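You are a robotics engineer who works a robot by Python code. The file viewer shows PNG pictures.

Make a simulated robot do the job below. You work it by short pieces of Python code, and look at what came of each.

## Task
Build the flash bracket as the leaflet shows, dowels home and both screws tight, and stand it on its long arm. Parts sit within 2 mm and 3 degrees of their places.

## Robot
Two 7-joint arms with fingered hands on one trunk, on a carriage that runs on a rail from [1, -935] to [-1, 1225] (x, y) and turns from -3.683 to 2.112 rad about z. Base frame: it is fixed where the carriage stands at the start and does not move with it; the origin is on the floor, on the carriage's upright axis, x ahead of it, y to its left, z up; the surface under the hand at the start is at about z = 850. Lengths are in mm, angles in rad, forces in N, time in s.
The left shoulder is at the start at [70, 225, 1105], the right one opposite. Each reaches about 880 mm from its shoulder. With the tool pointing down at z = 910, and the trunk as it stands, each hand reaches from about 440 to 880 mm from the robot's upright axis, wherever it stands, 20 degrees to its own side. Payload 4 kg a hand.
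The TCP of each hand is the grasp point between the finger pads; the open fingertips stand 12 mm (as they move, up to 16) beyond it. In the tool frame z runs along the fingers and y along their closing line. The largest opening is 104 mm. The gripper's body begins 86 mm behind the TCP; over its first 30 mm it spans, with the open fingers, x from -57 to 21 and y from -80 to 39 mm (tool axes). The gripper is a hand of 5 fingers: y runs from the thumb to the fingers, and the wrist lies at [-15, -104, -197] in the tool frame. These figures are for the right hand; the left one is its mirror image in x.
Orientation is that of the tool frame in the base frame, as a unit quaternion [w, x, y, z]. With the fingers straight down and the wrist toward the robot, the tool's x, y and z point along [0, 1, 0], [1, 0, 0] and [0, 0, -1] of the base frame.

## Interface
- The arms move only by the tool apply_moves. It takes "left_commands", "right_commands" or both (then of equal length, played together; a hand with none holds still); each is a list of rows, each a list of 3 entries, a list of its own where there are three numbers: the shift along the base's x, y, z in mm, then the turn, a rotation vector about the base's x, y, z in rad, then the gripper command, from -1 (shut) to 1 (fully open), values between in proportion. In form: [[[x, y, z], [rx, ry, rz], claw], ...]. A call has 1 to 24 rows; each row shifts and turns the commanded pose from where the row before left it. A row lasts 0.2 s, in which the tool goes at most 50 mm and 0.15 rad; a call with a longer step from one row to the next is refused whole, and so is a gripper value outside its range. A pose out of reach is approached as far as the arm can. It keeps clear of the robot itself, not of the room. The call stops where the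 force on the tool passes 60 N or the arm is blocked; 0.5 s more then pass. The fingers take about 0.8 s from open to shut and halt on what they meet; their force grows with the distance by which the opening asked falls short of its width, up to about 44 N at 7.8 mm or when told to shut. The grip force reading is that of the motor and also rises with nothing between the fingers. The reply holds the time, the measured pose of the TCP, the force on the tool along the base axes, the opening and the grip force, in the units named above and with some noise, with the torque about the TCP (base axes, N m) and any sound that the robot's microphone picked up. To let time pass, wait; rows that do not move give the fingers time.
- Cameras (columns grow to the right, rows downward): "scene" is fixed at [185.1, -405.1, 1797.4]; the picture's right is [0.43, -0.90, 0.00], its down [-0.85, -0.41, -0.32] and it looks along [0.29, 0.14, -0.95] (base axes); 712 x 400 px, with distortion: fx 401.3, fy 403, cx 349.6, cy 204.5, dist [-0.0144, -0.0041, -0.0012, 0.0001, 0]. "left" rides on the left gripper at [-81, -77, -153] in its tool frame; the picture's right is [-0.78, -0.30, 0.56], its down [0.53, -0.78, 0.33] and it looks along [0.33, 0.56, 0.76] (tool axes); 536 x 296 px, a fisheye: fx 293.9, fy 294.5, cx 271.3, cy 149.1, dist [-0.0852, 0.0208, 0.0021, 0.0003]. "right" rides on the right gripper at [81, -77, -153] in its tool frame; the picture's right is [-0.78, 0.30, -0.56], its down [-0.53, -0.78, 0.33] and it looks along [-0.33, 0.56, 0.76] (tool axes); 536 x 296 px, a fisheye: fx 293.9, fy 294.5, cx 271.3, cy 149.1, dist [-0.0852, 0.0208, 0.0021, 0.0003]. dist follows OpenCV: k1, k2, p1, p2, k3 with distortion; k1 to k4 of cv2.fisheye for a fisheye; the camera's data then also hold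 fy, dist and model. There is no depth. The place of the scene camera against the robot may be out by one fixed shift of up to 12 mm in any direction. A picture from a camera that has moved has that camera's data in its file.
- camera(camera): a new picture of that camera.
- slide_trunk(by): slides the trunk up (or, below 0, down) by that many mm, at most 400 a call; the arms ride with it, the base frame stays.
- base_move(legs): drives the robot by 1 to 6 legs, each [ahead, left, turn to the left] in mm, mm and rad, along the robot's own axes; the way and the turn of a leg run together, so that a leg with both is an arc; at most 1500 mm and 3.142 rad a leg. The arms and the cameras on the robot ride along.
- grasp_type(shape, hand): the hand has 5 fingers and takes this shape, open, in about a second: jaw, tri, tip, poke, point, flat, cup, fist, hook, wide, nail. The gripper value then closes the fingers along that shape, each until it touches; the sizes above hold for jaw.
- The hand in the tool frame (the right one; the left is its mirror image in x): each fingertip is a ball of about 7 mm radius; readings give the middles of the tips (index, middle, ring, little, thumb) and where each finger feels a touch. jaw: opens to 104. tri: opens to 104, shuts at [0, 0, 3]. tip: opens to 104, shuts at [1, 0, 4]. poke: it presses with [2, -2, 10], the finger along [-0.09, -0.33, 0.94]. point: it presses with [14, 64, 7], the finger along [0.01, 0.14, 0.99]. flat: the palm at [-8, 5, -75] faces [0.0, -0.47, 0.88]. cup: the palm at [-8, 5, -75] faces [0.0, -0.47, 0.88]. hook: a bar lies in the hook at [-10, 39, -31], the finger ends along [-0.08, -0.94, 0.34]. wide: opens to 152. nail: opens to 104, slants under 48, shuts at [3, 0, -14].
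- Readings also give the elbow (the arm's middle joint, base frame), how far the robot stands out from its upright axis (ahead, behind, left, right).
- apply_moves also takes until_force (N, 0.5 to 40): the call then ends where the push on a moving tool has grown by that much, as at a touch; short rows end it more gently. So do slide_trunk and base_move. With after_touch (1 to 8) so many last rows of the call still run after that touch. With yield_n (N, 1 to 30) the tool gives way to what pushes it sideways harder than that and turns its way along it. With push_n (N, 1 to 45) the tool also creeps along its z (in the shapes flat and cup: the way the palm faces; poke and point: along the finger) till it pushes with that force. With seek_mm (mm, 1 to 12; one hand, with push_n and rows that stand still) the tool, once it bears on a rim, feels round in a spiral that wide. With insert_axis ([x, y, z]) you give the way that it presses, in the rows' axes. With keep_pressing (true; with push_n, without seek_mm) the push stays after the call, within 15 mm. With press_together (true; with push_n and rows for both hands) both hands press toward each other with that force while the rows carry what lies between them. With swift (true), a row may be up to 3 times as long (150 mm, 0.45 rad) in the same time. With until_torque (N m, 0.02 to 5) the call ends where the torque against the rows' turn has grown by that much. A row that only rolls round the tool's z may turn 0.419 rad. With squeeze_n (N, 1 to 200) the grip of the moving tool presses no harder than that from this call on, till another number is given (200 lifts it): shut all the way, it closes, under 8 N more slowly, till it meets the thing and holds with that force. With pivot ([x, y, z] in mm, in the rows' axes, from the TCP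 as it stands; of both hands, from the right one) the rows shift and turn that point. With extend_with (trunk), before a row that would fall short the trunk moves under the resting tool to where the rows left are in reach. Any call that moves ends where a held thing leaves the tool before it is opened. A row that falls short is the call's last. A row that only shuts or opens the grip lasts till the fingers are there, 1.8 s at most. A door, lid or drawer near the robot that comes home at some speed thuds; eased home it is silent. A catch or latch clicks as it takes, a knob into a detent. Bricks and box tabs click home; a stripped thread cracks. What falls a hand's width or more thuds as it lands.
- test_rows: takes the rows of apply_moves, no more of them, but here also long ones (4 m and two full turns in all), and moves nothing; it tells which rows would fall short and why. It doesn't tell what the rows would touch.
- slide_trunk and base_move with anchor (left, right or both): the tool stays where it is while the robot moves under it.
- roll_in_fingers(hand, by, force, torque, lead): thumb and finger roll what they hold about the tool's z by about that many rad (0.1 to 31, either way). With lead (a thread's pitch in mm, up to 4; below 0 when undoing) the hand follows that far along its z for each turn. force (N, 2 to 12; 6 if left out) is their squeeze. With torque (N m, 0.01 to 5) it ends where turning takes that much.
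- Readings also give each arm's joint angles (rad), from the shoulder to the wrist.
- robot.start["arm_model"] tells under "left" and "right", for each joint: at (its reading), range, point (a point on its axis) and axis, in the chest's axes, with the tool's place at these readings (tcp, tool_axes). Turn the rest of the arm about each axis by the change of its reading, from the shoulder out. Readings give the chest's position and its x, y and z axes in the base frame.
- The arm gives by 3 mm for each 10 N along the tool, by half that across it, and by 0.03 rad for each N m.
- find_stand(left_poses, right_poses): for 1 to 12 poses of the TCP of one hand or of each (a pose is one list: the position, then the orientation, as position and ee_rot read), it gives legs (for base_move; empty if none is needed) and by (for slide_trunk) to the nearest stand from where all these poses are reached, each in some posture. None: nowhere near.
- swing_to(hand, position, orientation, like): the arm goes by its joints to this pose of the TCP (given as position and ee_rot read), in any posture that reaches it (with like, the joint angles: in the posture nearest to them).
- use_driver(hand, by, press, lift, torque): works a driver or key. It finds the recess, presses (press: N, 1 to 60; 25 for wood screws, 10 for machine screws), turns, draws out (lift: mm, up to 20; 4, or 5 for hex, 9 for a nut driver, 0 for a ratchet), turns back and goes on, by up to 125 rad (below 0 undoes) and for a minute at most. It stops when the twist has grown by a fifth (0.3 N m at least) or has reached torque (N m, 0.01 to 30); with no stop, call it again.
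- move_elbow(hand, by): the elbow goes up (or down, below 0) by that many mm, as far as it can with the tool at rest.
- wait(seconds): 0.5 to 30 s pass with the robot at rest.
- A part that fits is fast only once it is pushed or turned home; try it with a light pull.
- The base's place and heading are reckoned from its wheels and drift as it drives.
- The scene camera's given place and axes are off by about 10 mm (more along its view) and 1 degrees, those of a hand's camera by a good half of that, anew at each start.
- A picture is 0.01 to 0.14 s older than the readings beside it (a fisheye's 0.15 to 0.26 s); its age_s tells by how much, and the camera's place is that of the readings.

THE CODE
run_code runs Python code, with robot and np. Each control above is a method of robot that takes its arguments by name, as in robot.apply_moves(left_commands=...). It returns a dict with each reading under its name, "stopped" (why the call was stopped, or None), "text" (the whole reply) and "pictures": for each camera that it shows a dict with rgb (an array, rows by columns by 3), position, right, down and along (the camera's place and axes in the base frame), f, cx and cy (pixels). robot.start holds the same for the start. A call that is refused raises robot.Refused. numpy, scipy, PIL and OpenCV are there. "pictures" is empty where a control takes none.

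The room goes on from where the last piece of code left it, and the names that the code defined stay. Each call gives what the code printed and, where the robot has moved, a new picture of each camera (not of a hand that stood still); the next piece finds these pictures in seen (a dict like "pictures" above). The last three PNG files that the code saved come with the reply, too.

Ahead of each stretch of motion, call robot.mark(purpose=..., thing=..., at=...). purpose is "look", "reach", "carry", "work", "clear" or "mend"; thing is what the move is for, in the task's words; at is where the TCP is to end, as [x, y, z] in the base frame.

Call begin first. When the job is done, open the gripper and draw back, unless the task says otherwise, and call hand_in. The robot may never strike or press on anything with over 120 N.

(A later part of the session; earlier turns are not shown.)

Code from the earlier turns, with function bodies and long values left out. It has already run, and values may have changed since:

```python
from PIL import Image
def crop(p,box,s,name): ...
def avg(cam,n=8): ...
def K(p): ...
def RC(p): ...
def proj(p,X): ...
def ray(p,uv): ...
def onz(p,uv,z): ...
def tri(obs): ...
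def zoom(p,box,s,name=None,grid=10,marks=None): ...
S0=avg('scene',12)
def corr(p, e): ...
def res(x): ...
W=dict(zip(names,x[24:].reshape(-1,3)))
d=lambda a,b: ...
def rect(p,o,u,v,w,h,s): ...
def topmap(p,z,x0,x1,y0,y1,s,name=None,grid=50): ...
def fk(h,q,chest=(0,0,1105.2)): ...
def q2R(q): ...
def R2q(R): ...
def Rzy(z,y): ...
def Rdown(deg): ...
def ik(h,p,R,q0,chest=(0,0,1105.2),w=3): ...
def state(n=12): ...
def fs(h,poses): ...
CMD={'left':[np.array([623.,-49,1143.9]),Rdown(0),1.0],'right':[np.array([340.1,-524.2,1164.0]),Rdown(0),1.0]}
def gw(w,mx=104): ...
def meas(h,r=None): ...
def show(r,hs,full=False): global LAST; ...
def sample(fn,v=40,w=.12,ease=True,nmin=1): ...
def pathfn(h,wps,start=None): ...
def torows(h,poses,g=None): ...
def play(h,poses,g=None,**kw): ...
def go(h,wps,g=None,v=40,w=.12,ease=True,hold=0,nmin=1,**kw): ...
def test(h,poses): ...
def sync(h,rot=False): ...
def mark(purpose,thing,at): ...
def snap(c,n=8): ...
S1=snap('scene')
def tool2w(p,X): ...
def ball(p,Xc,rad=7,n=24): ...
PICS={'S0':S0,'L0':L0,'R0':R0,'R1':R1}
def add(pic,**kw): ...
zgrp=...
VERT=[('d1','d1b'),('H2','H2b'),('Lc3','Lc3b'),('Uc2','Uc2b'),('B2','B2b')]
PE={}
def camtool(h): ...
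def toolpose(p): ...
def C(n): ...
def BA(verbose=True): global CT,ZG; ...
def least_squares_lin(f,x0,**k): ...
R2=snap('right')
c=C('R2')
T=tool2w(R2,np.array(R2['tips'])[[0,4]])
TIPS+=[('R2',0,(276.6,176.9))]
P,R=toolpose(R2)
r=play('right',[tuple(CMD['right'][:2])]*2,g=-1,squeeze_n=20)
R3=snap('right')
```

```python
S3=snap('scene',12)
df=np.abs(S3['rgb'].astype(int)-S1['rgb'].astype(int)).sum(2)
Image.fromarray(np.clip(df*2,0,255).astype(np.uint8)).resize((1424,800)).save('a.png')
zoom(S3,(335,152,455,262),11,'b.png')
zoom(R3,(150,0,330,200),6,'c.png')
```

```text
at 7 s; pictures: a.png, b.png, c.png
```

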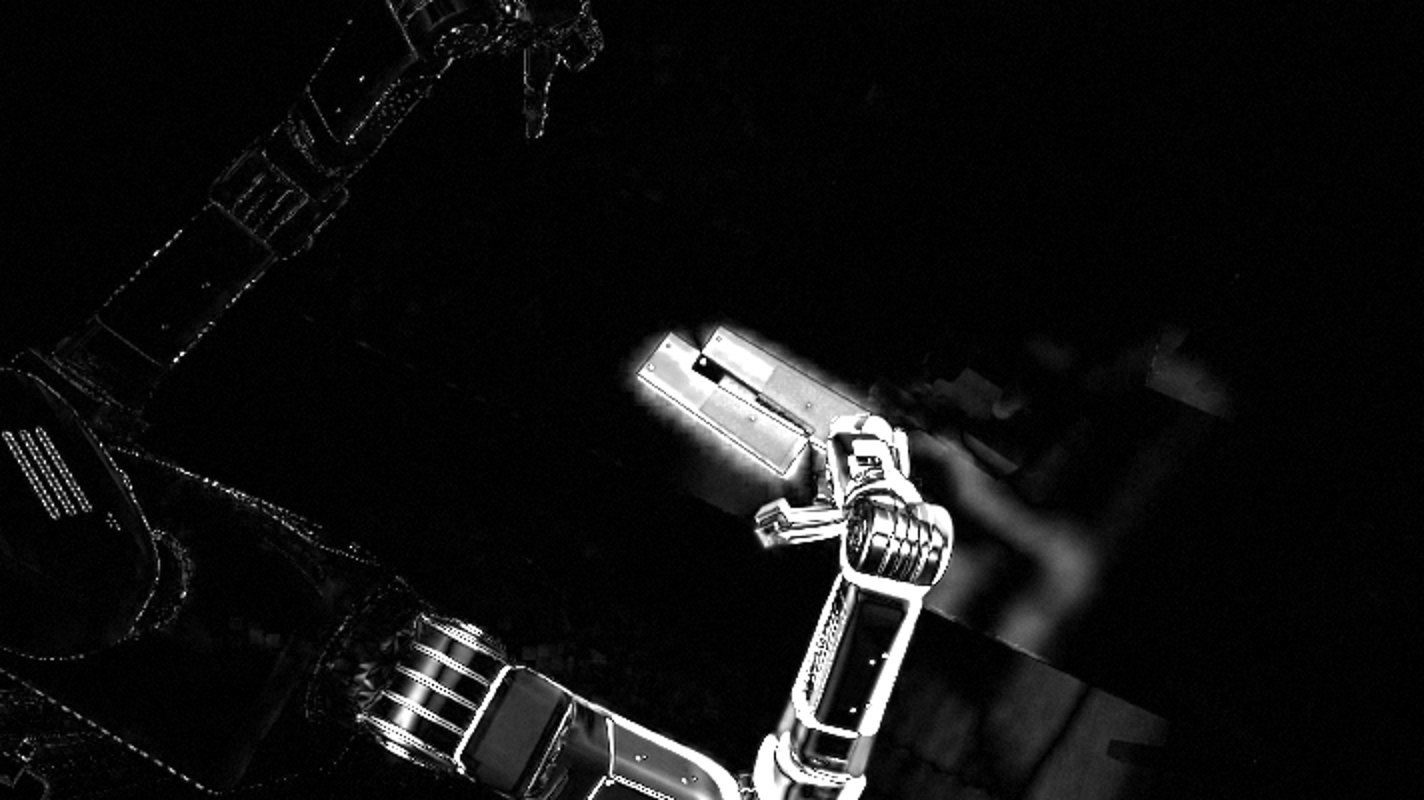

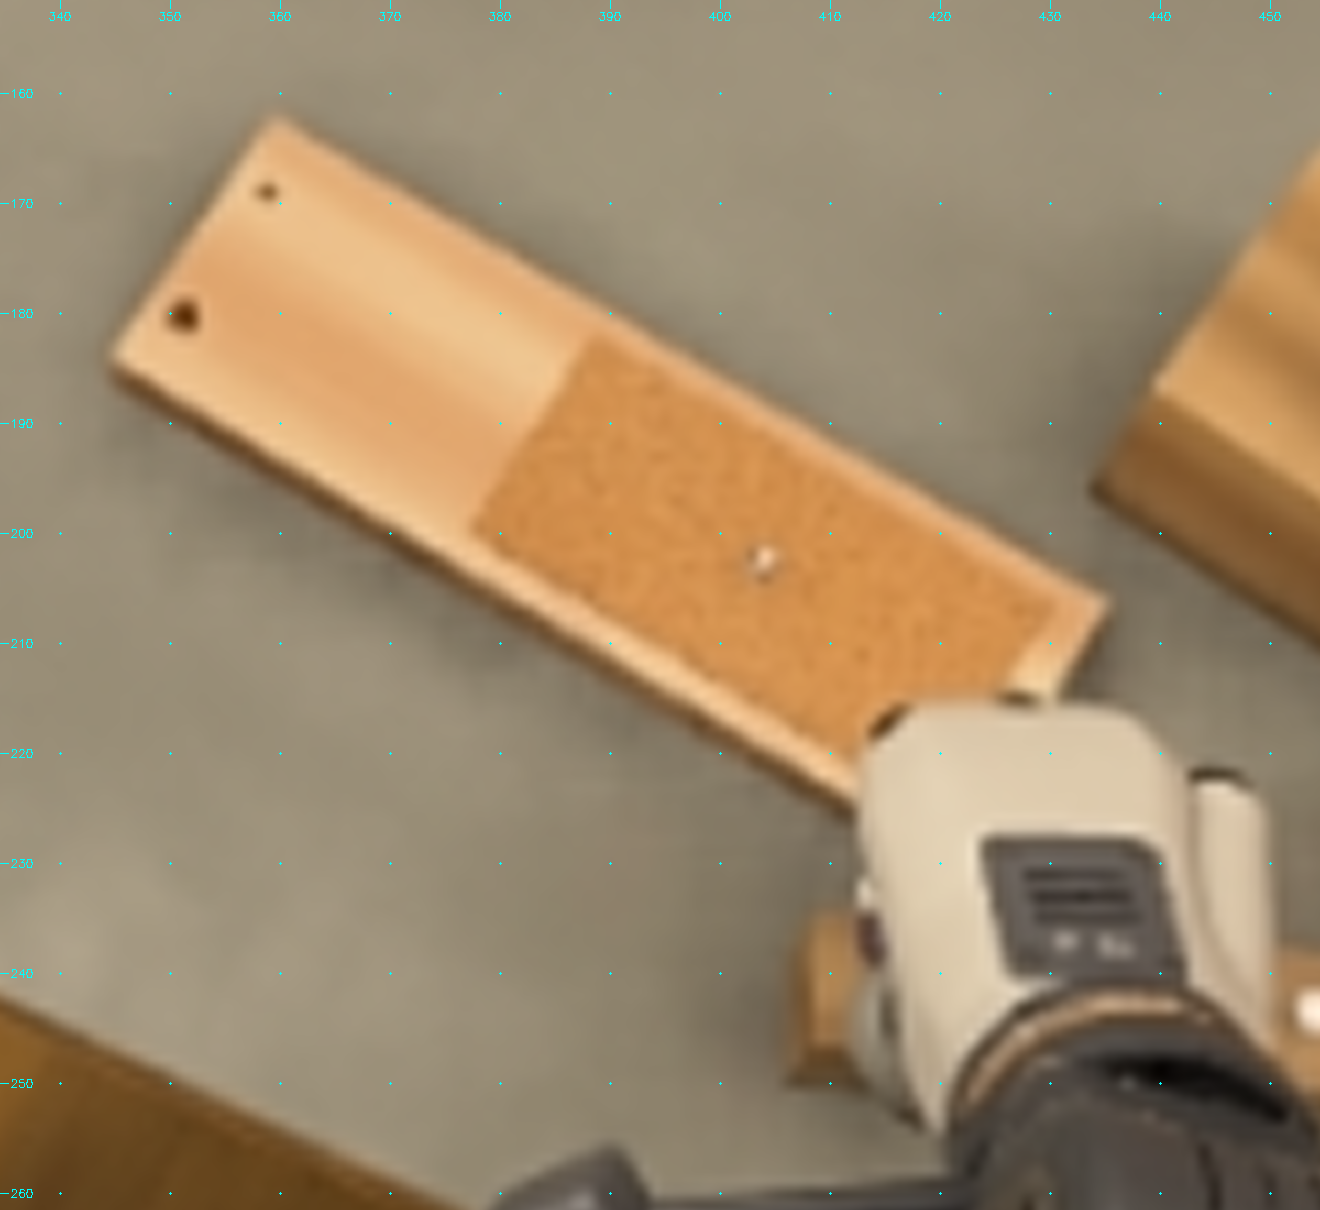

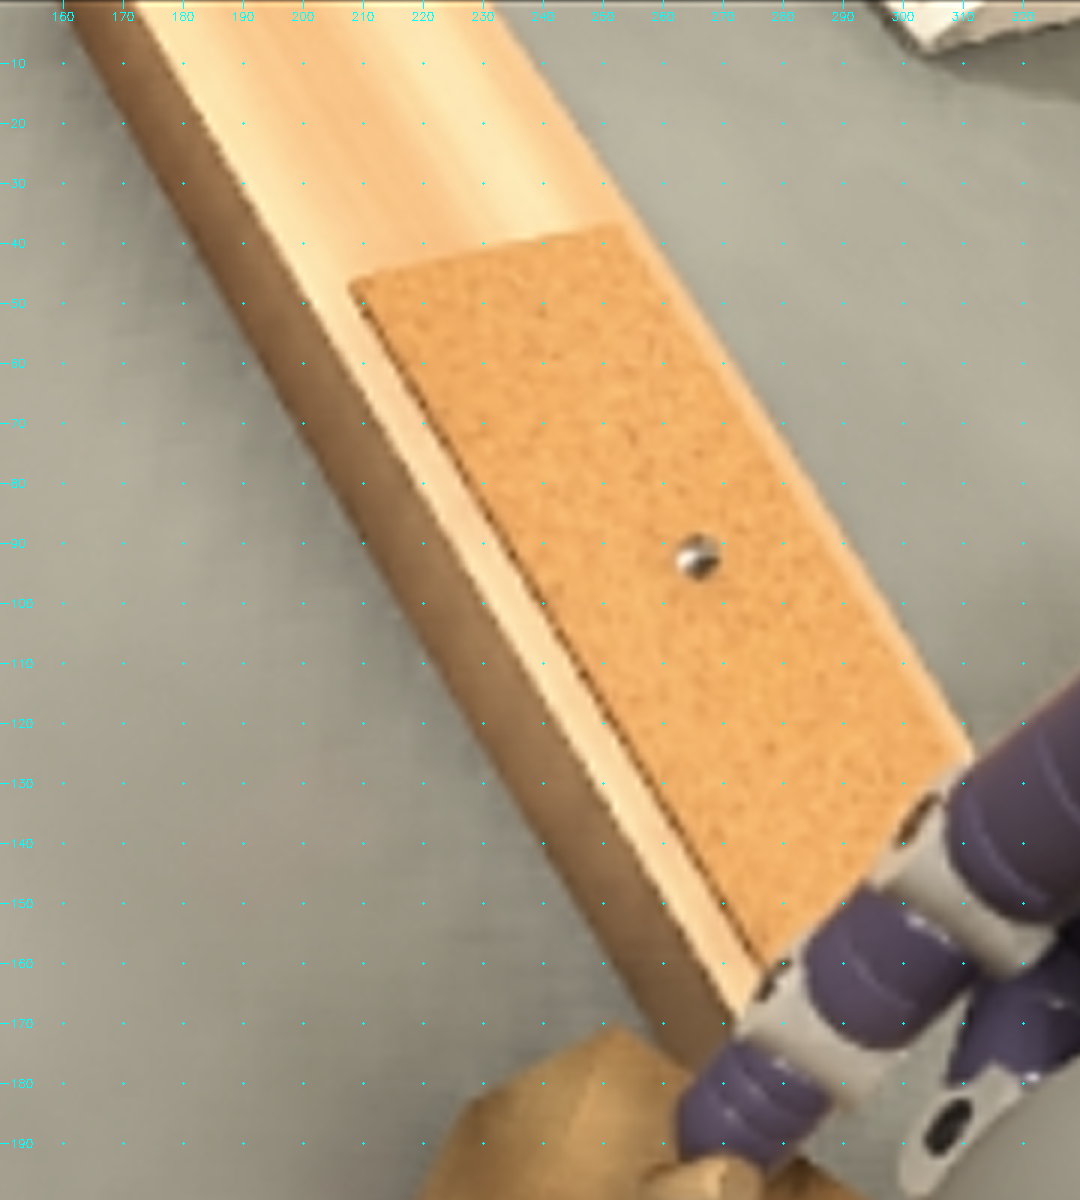

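```python
PICS['S3']=S3; PICS['R3']=R3
add('S3',Mdow=(351.2,180.2),Mscr=(358.8,169.0),Mc1=(359.6,161.7),Mc2=(344.4,183.9),Mc4=(435.7,206.2),Mstud=(403.9,202.4),MK1=(377.1,199.5),MK2=(388.6,181.4))
add('R3',Mstud=(265.8,92.2),MK1=(207.4,46.8),MK2=(252.6,36.5))
zgrp['L']+=['Mdow','Mscr','Mc1','Mc2','Mc4']; zgrp['K']+=['MK1','MK2']
BA(['Mdow','Mscr','Mc1','Mc2','Mc4','Mstud','MK1','MK2'])
p0=CMD['right'][0].copy()
tgt=np.array([W['Mdow'][0],W['Mdow'][1],918.])-Rdown(23)@np.array([1,2,0])
mark('carry','first dowel',[tgt[0],tgt[1],890])
up=[(p0+[0,0,z],CMD['right'][1]) for z in (2,6,13,22,32)]
poses=up+sample(pathfn('right',[(p0+[8,25,48],None),(tgt+[-8,-25,20],None),(tgt,None)],start=up[-1]),v=35)
r=play('right',poses)
R4=snap('right'); S4=snap('scene'); L4=snap('left')
zoom(R4,(195,150,315,255),11,'a.png',marks=proj(C(R4),[W[k] for k in('Mdow','Mscr','Mc1','Mc2')]))
```

```text
cost 51.90275224148082 {'scene': [-0.7352, 6.896, -10.4306, -0.0156, 0.0082, 0.0013], 'left': [6.4894, 4.9099, 0.6954, -0.0009, 0.0054, 0.0003], 'right': [1.0103, 3.5, 4.7997, 0.0037, -0.0011, -0.0058]} {'L': 867.6, 'T': 851.8, 'H': 889.7, 'B': 919.3, 'd': 902.2, 's': 893.6, 'K': 866.8}
tips [('R0', [0.2, 0.2]), ('R0', [-0.2, -0.8]), ('R0', [-0.5, -0.1]), ('L0', [0.3, -0.1]), ('L0', [-0.1, -0.4]), ('L0', [-0.0, 0.6]), ('R1', [-0.5, 0.2]), ('R1', [1.3, 0.6]), ('R2', [-0.5, 0.1])]
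Mdow [ 513.2 -261.3  867.6] [1.5 1.1 1.5] [('S3', [-0.0, 0.0])]
Mscr [ 548.8 -265.8  867.6] [1.5 1.1 1.5] [('S3', [-0.0, -0.0])]
Mc1 [ 567.8 -259.2  867.6] [1.6 1.1 1.5] [('S3', [-0.0, 0.0])]
Mc2 [ 496.9 -250.2  867.6] [1.4 1.1 1.5] [('S3', [0.0, 0.0])]
Mc4 [ 540.8 -477.9  867.6] [1.6 1.  1.5] [('S3', [-0.0, 0.0])]
Mstud [ 515.6 -403.9  869.6] [1.8 0.6 2. ] [('S3', [0.2, 0.1]), ('R3', [-0.1, -0.1])]
MK1 [ 494.7 -341.2  866.8] [1.2 0.6 1.4] [('S3', [0.2, 0.2]), ('R3', [-0.0, -0.1])]
MK2 [ 551.7 -347.5  866.8] [1.4 0.7 1.4] [('S3', [0.3, -0.2]), ('R3', [-0.2, 0.1])]
t 10.6 stopped: stopped in row 13 (right hand): the held thing left the tool; the commanded pose is now the measured one ["right joints allow a turn about the tool's z of: [2.793, -3.316]", 'stopped in row 13 (right hand): the held thing left the tool; the commanded pose is now the measured one']
  right [ 492.3 -310.9  940.8] d [-19.4 -47.9  22.8] drot [ 0.06 -0.32  0.1 ] F [-0.6, -0.9, -0.5] T [0.03, -0.01, 0.02] w 0.1 gf 16.5
    q [0.621, 1.152, -0.312, 2.103, 1.258, -1.408, 0.262] elb [168.3, -533.9, 997.4] {'right_fingertips': [[2.0, 1.4, 4.7], [-8.0, -3.9, -47.6], [-24.6, -7.1, -55.2], [-36.3, -7.3, -62.3], [12.3, 3.7, -0.1]]}
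at 11 s; pictures: scene, right, a.png
```

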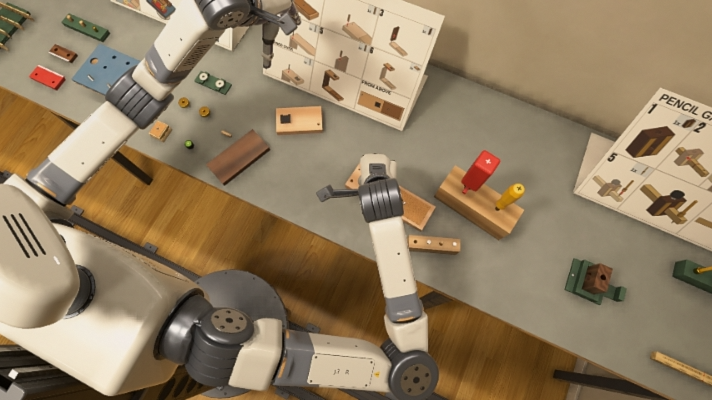

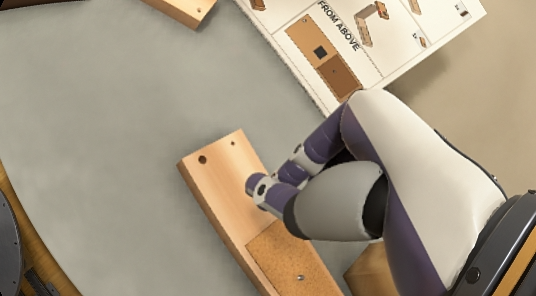

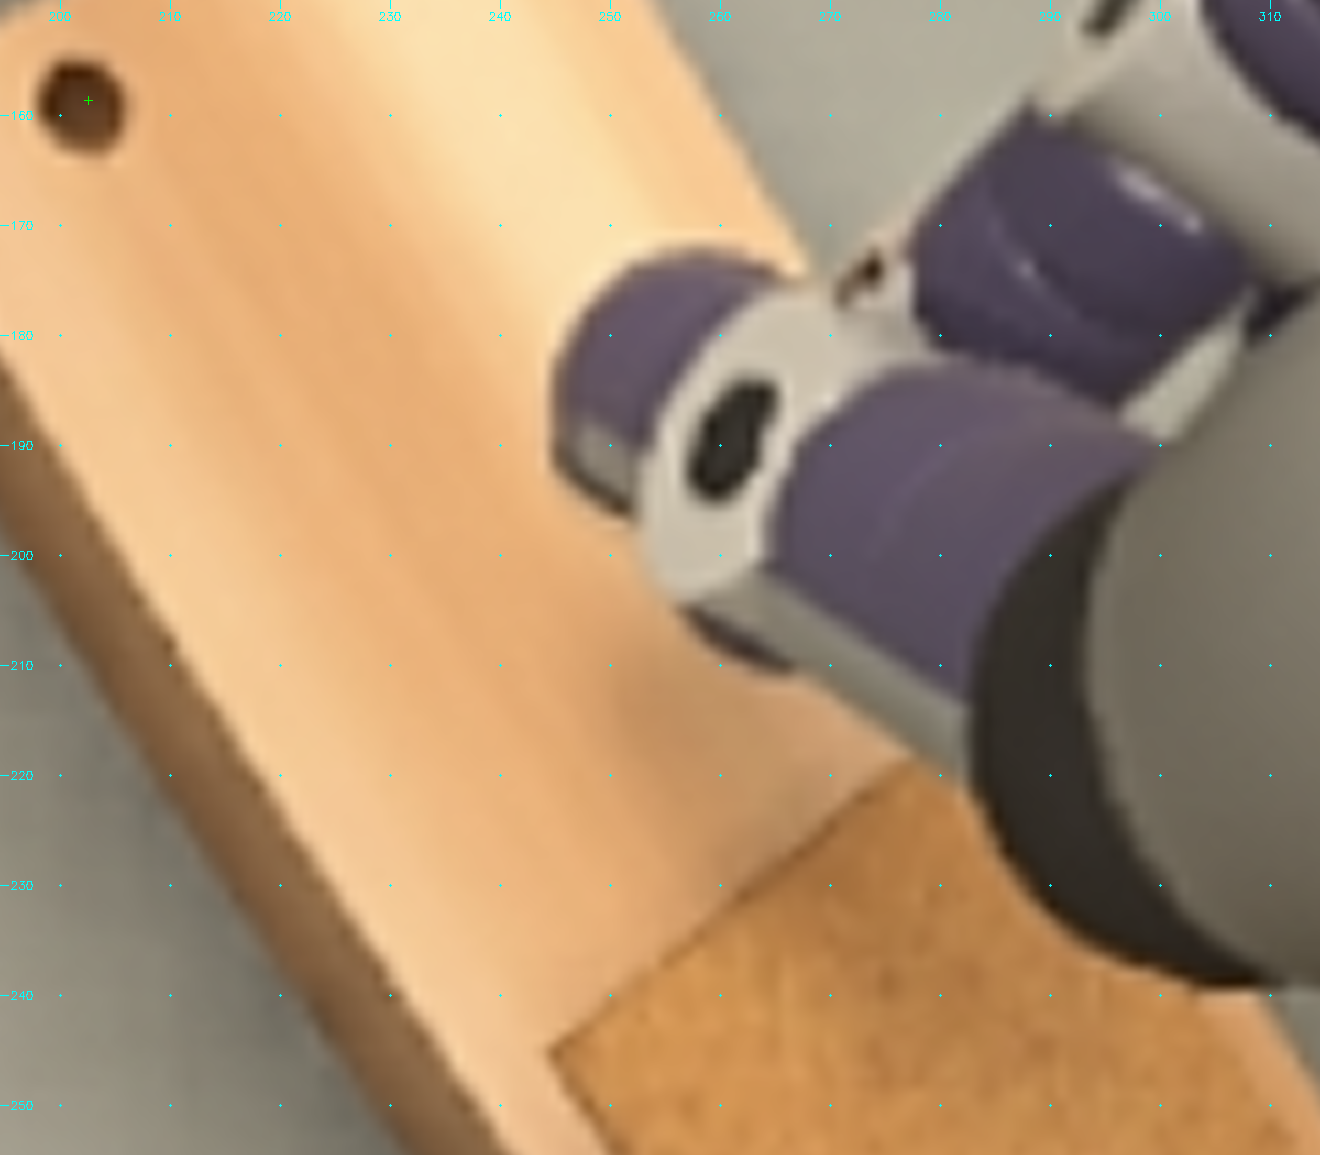

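```python
sync('right')
df=np.abs(S4['rgb'].astype(int)-S0['rgb'].astype(int)).sum(2)
Image.fromarray(np.clip(df*2,0,255).astype(np.uint8)).resize((1424,800)).save('a.png')
topmap(C(S4),856,340,680,-60,300,3.5,'b.png',grid=20)
zoom(R4,(130,0,330,200),6,'c.png',marks=proj(C(R4),[W[k] for k in('Mdow','Mscr','Mc1','Mc2','Sc3','Shole','leafc')]))
```

```text
at 11 s; pictures: a.png, b.png, c.png
```

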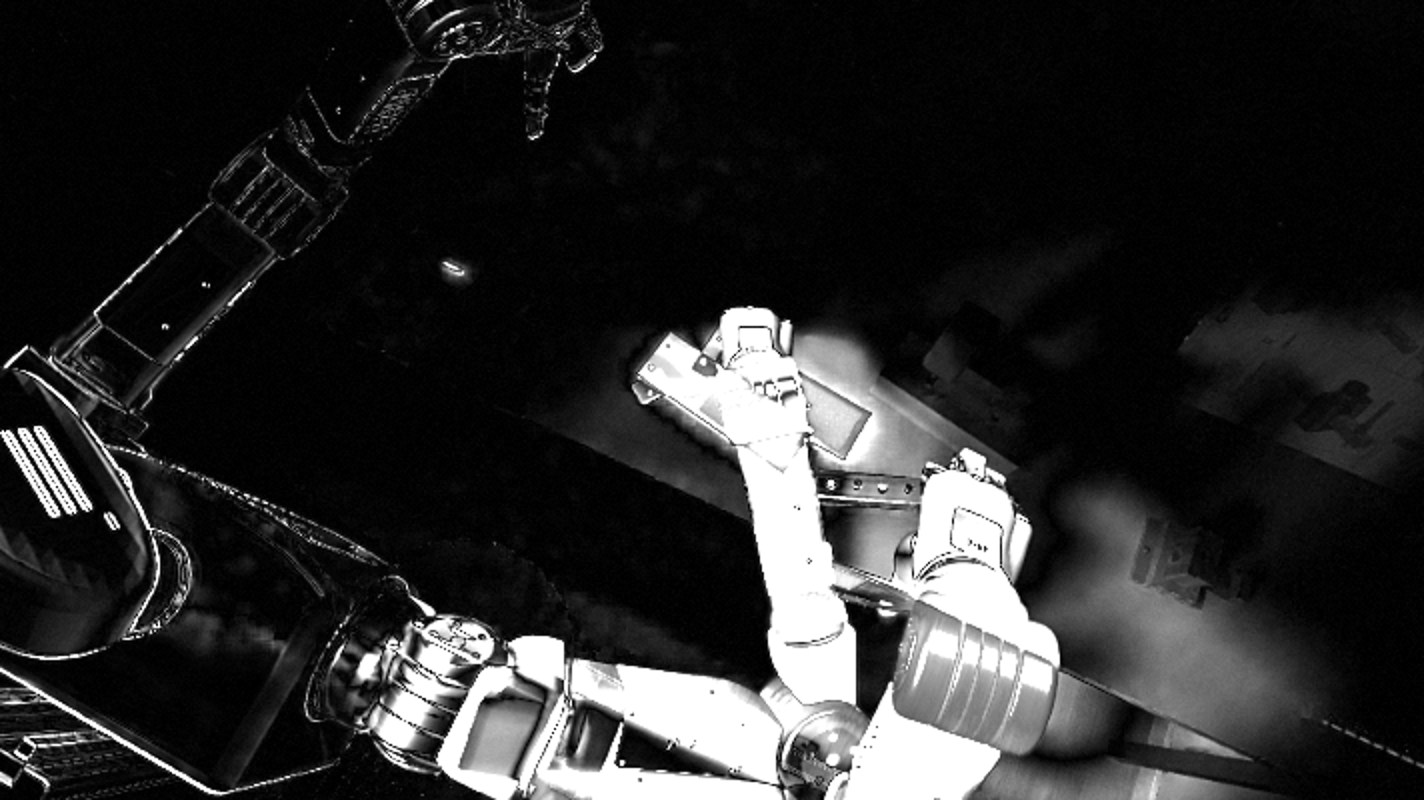

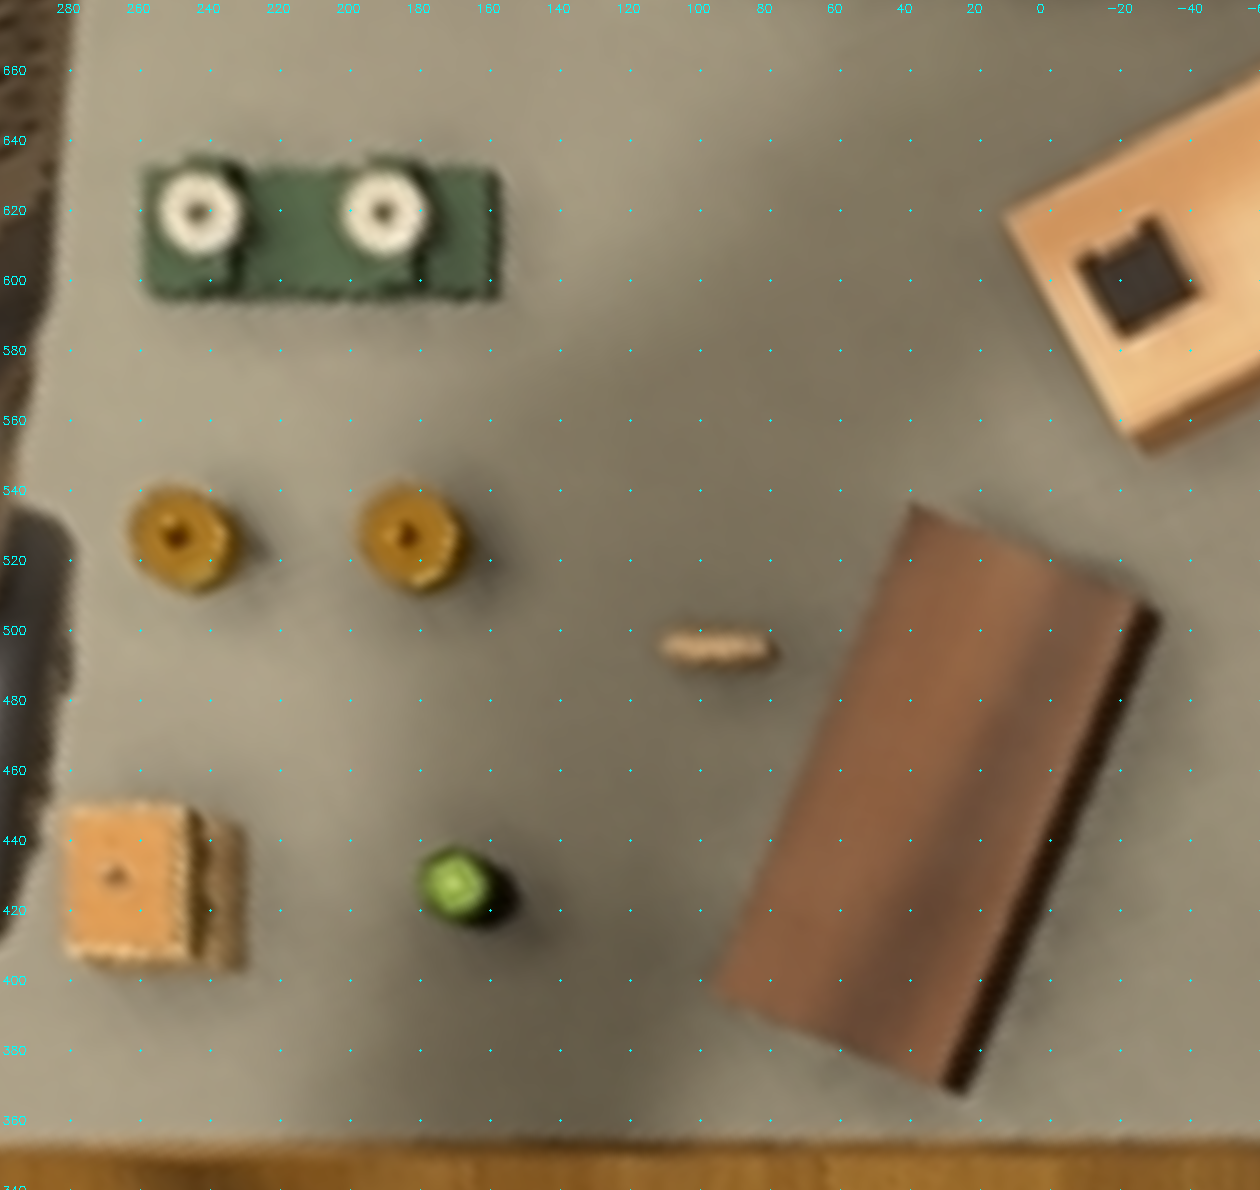

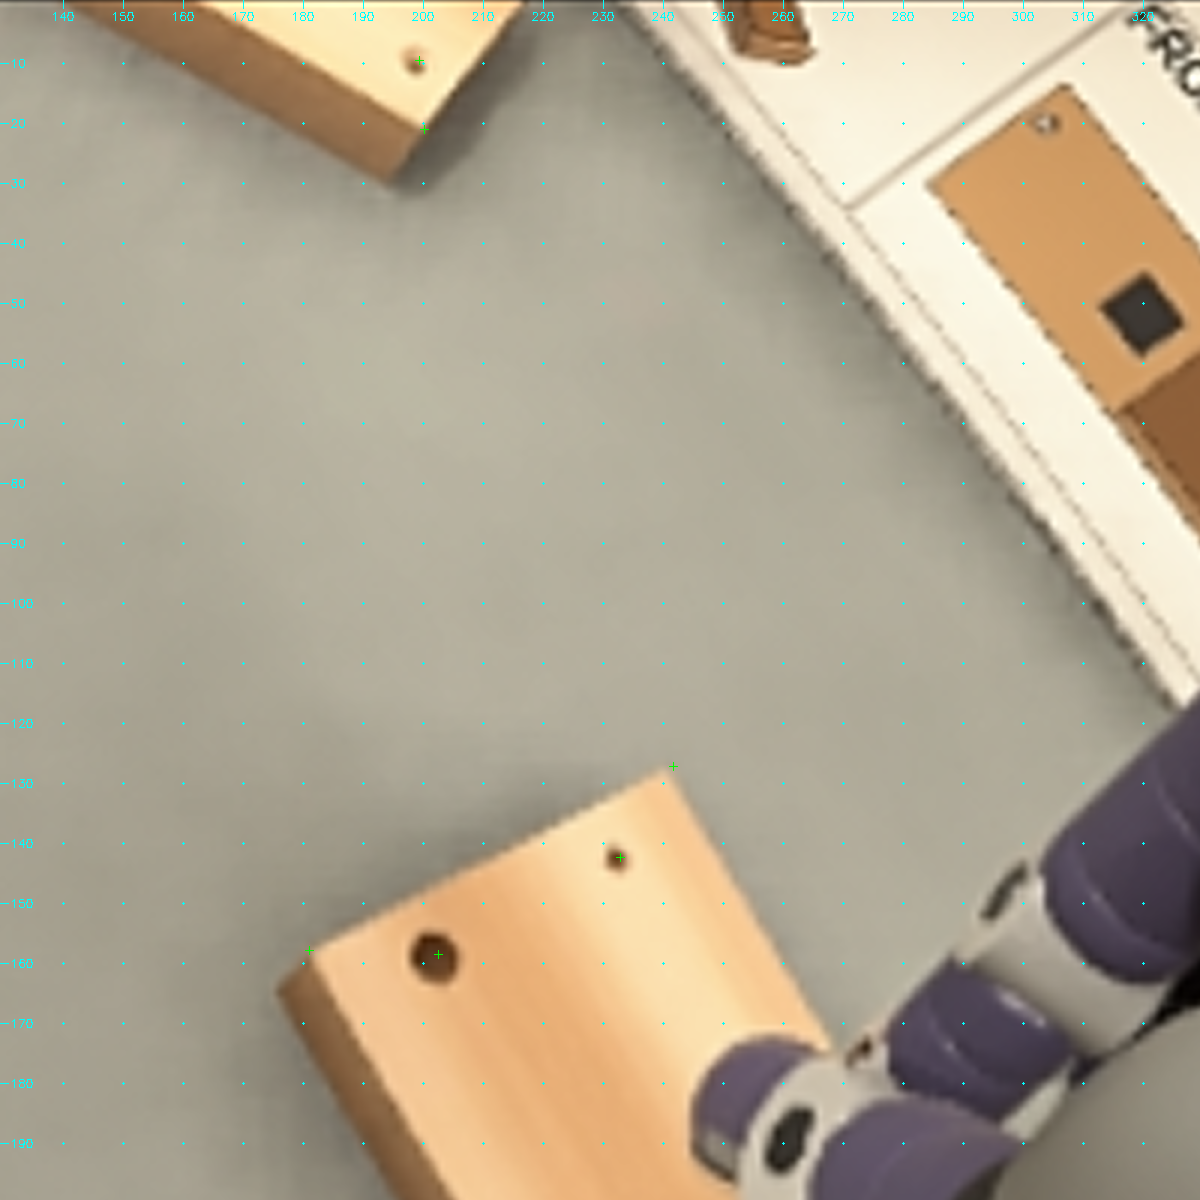

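```python
PICS['R4']=R4
add('R4',Mdow=(202.0,159.1),Mscr=(232.3,142.7),Mc1=(241.0,127.3),Mc2=(181.2,158.2),Sc3=(199.9,21.3),Shole=(198.6,9.5),MK1=(244.3,245.2),Mc2b=(175.4,164.5),Sc3b=(194.3,30.3))
zgrp['T']+=['Mc2b','Sc3b']; VERT+=[('Mc2','Mc2b'),('Sc3','Sc3b')]
BA(['Mdow','Mscr','Mc1','Mc2','Sc3','Shole','d2'])
tgt=np.array([W['d2'][0],W['d2'][1],916.])
mark('reach','dowel',[tgt[0],tgt[1],901])
r=robot.grasp_type(shape='tri',hand='right'); CMD['right'][2]=1.0; show(r,['right'])
CMD['right'][1]=Rdown(23)
r=go('right',[(tgt+[4,20,22],None),(tgt,None)],g=gw(26),v=40)
R5=snap('right'); PICS['R5']=R5
c=C('R5'); T=tool2w(R5,np.array(R5['tips'])[[0,1,4]])
zoom(R5,(165,130,325,260),9,'a.png',marks=np.r_[ball(c,T[0]),ball(c,T[1]),ball(c,T[2],8),proj(c,[W[k] for k in('d1b','d2','s1','H1','H2','H2b')])])
```

```text
cost 54.839894878888586 {'scene': [-0.2742, 7.5559, -10.252, -0.0155, 0.0079, -0.0005], 'left': [6.4132, 4.3437, 0.4034, -0.0036, 0.006, -0.0001], 'right': [1.0106, 4.1716, 4.9831, 0.0053, -0.0008, -0.007]} {'L': 867.8, 'T': 851.5, 'H': 889.4, 'B': 919.1, 'd': 901.9, 's': 893.3, 'K': 866.7}
tips [('R0', [0.2, 0.2]), ('R0', [-0.2, -0.8]), ('R0', [-0.4, -0.1]), ('L0', [0.2, -0.1]), ('L0', [-0.1, -0.5]), ('L0', [-0.0, 0.5]), ('R1', [-0.6, 0.2]), ('R1', [1.2, 0.6]), ('R2', [-0.6, 0.1])]
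Mdow [ 512.6 -261.7  867.8] [1.  0.5 1.3] [('S3', [0.0, 0.0]), ('R4', [-0.0, -0.0])]
Mscr [ 548.3 -266.   867.8] [1.1 0.5 1.3] [('S3', [-0.0, -0.0]), ('R4', [-0.0, 0.0])]
Mc1 [ 567.2 -259.1  867.8] [1.2 0.5 1.3] [('S3', [-0.1, -0.0]), ('R4', [0.0, 0.0])]
Mc2 [ 496.8 -250.9  867.8] [0.9 0.5 1.3] [('S3', [0.2, -0.1]), ('R4', [-0.2, 0.2])]
Sc3 [ 608.7 -131.9  867.8] [1.3 0.8 1.3] [('S0', [0.1, -0.1]), ('L0', [0.1, -0.1]), ('R0', [-0.1, 0.0]), ('R4', [-0.1, -0.0])]
Shole [ 619.  -114.6  867.8] [1.3 0.8 1.3] [('S0', [0.0, -0.2]), ('L0', [-0.0, 0.2]), ('R4', [0.1, 0.1])]
d2 [ 450.4 -520.1  901.9] [1.2 0.7 1.5] [('S0', [0.0, 0.0]), ('R0', [-0.0, -0.0])]
t 11.8 stopped: None []
  right [ 492.8 -310.3  940.5] d [ 0.5  0.6 -0.3] drot [-0.03 -0.25  0.1 ] F [0.0, -0.2, 0.3] T [0.01, 0.02, 0.03] w 100.1 gf 0.2
    q [0.621, 1.152, -0.312, 2.103, 1.26, -1.408, 0.26] elb [168.3, -533.9, 997.4] {'right_fingertips': [[6.8, 51.8, 4.9], [-10.1, 55.9, 3.8], [-24.3, -7.8, -58.4], [-36.0, -8.0, -62.8], [1.8, -57.1, 2.0]]}
t 14.0 stopped: None ["right joints allow a turn about the tool's z of: [1.92, -1.396]"]
  right [ 452.3 -518.7  915.6] d [ 1.9  1.4 -0.4] drot [-0.03 -0.25  0.1 ] F [-0.7, -0.5, 1.1] T [-0.01, -0.01, 0.03] w 24.7 gf 0.1
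    q [-0.129, 1.176, 0.56, 1.745, 1.487, -1.429, -0.405] elb [69.3, -544.3, 977.9] {'right_fingertips': [[9.6, 20.3, 4.1], [-9.5, 20.7, 4.1], [-25.0, -7.1, -55.6], [-36.0, -7.8, -61.4], [-0.7, -21.7, 2.8]]}
at 14 s; pictures: scene, right, a.png
```

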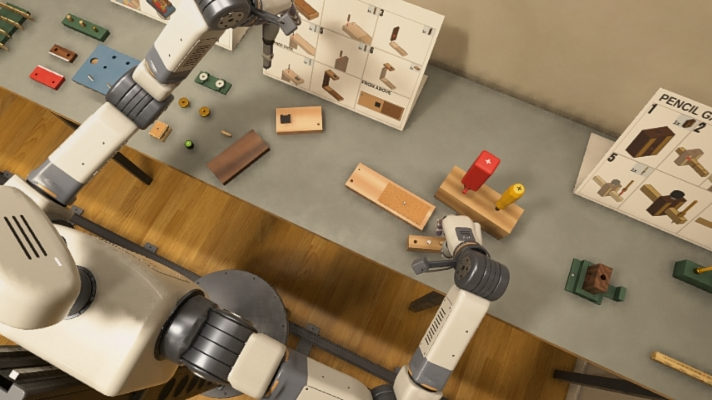

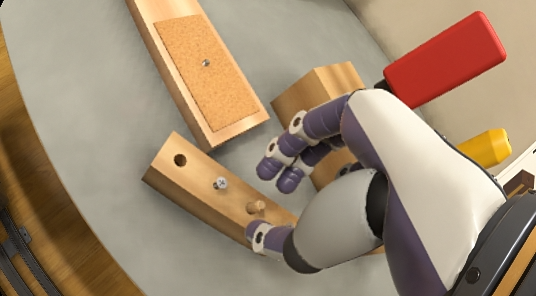

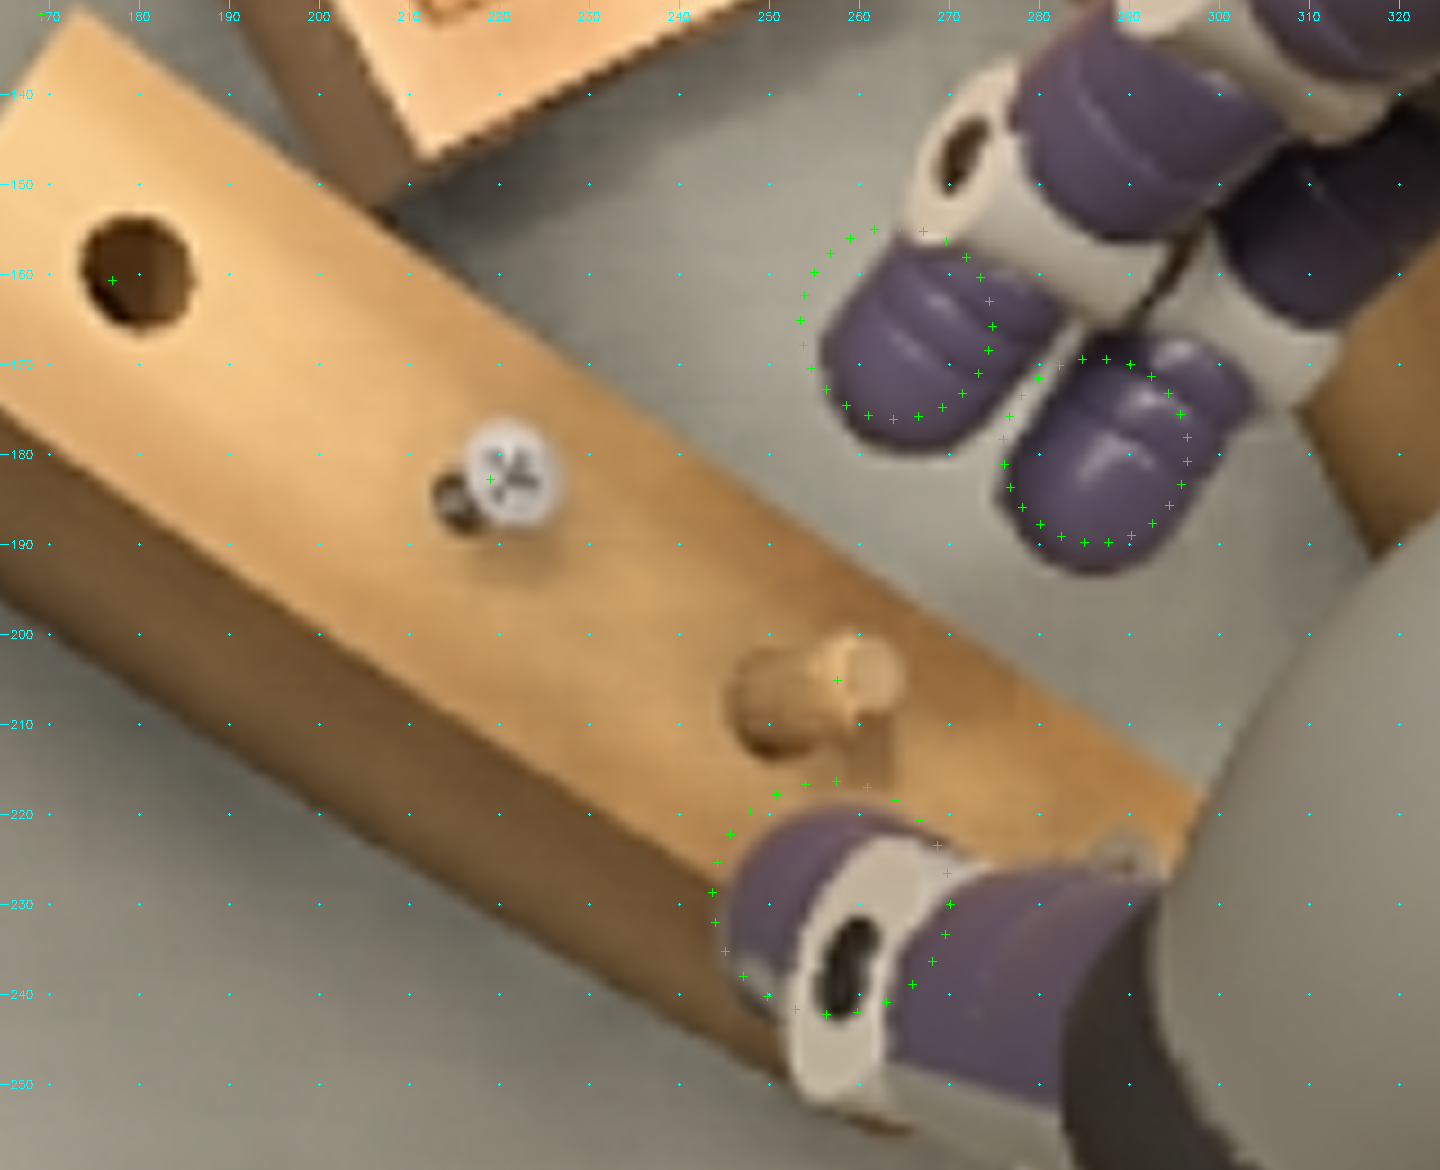

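```python
PICS['S4']=S4
zoom(S4,(400,228,470,260),20,'a.png')
zoom(R5,(130,0,360,200),6,'b.png',marks=proj(C('R5'),[W[k] for k in('Mstud','MK1','MK2','Mc4','B1','B2','B2b')]))
zoom(R5,(340,0,536,200),6,'c.png',marks=proj(C('R5'),[W[k] for k in('red','yel','B1')]))
for n in('R0','R1','R2','R3','R4','R5'):
    p=PICS[n]; P,R=p['meas']; print(n,((p['position']-P)@R).round(1),((p['position']-p['cmd'][0])@R).round(1), (toolpose(p)[0]-p['cmd'][0]).round(1))
```

```text
R0 [  80.8  -75.3 -152.4] [  80.8  -76.2 -152.9] [-0.8  0.3  1.1]
R1 [  80.9  -76.1 -151.7] [  81.2  -75.2 -151.7] [-0.2  0.7 -0.2]
R2 [  80.2  -75.8 -152.1] [  80.8  -75.9 -151.5] [-0.4 -0.2 -0.2]
R3 [  79.7  -74.9 -150.4] [  79.5  -75.7 -152.3] [-0.  -1.5  0.5]
R4 [  81.9  -73.9 -152.6] [  45.4 -110.4 -175.6] [-19.1 -46.6  23.4]
R5 [  80.   -77.6 -153. ] [  80.5  -75.3 -152.6] [ 0.  -0.2  0.8]
at 14 s; pictures: a.png, b.png, c.png
```

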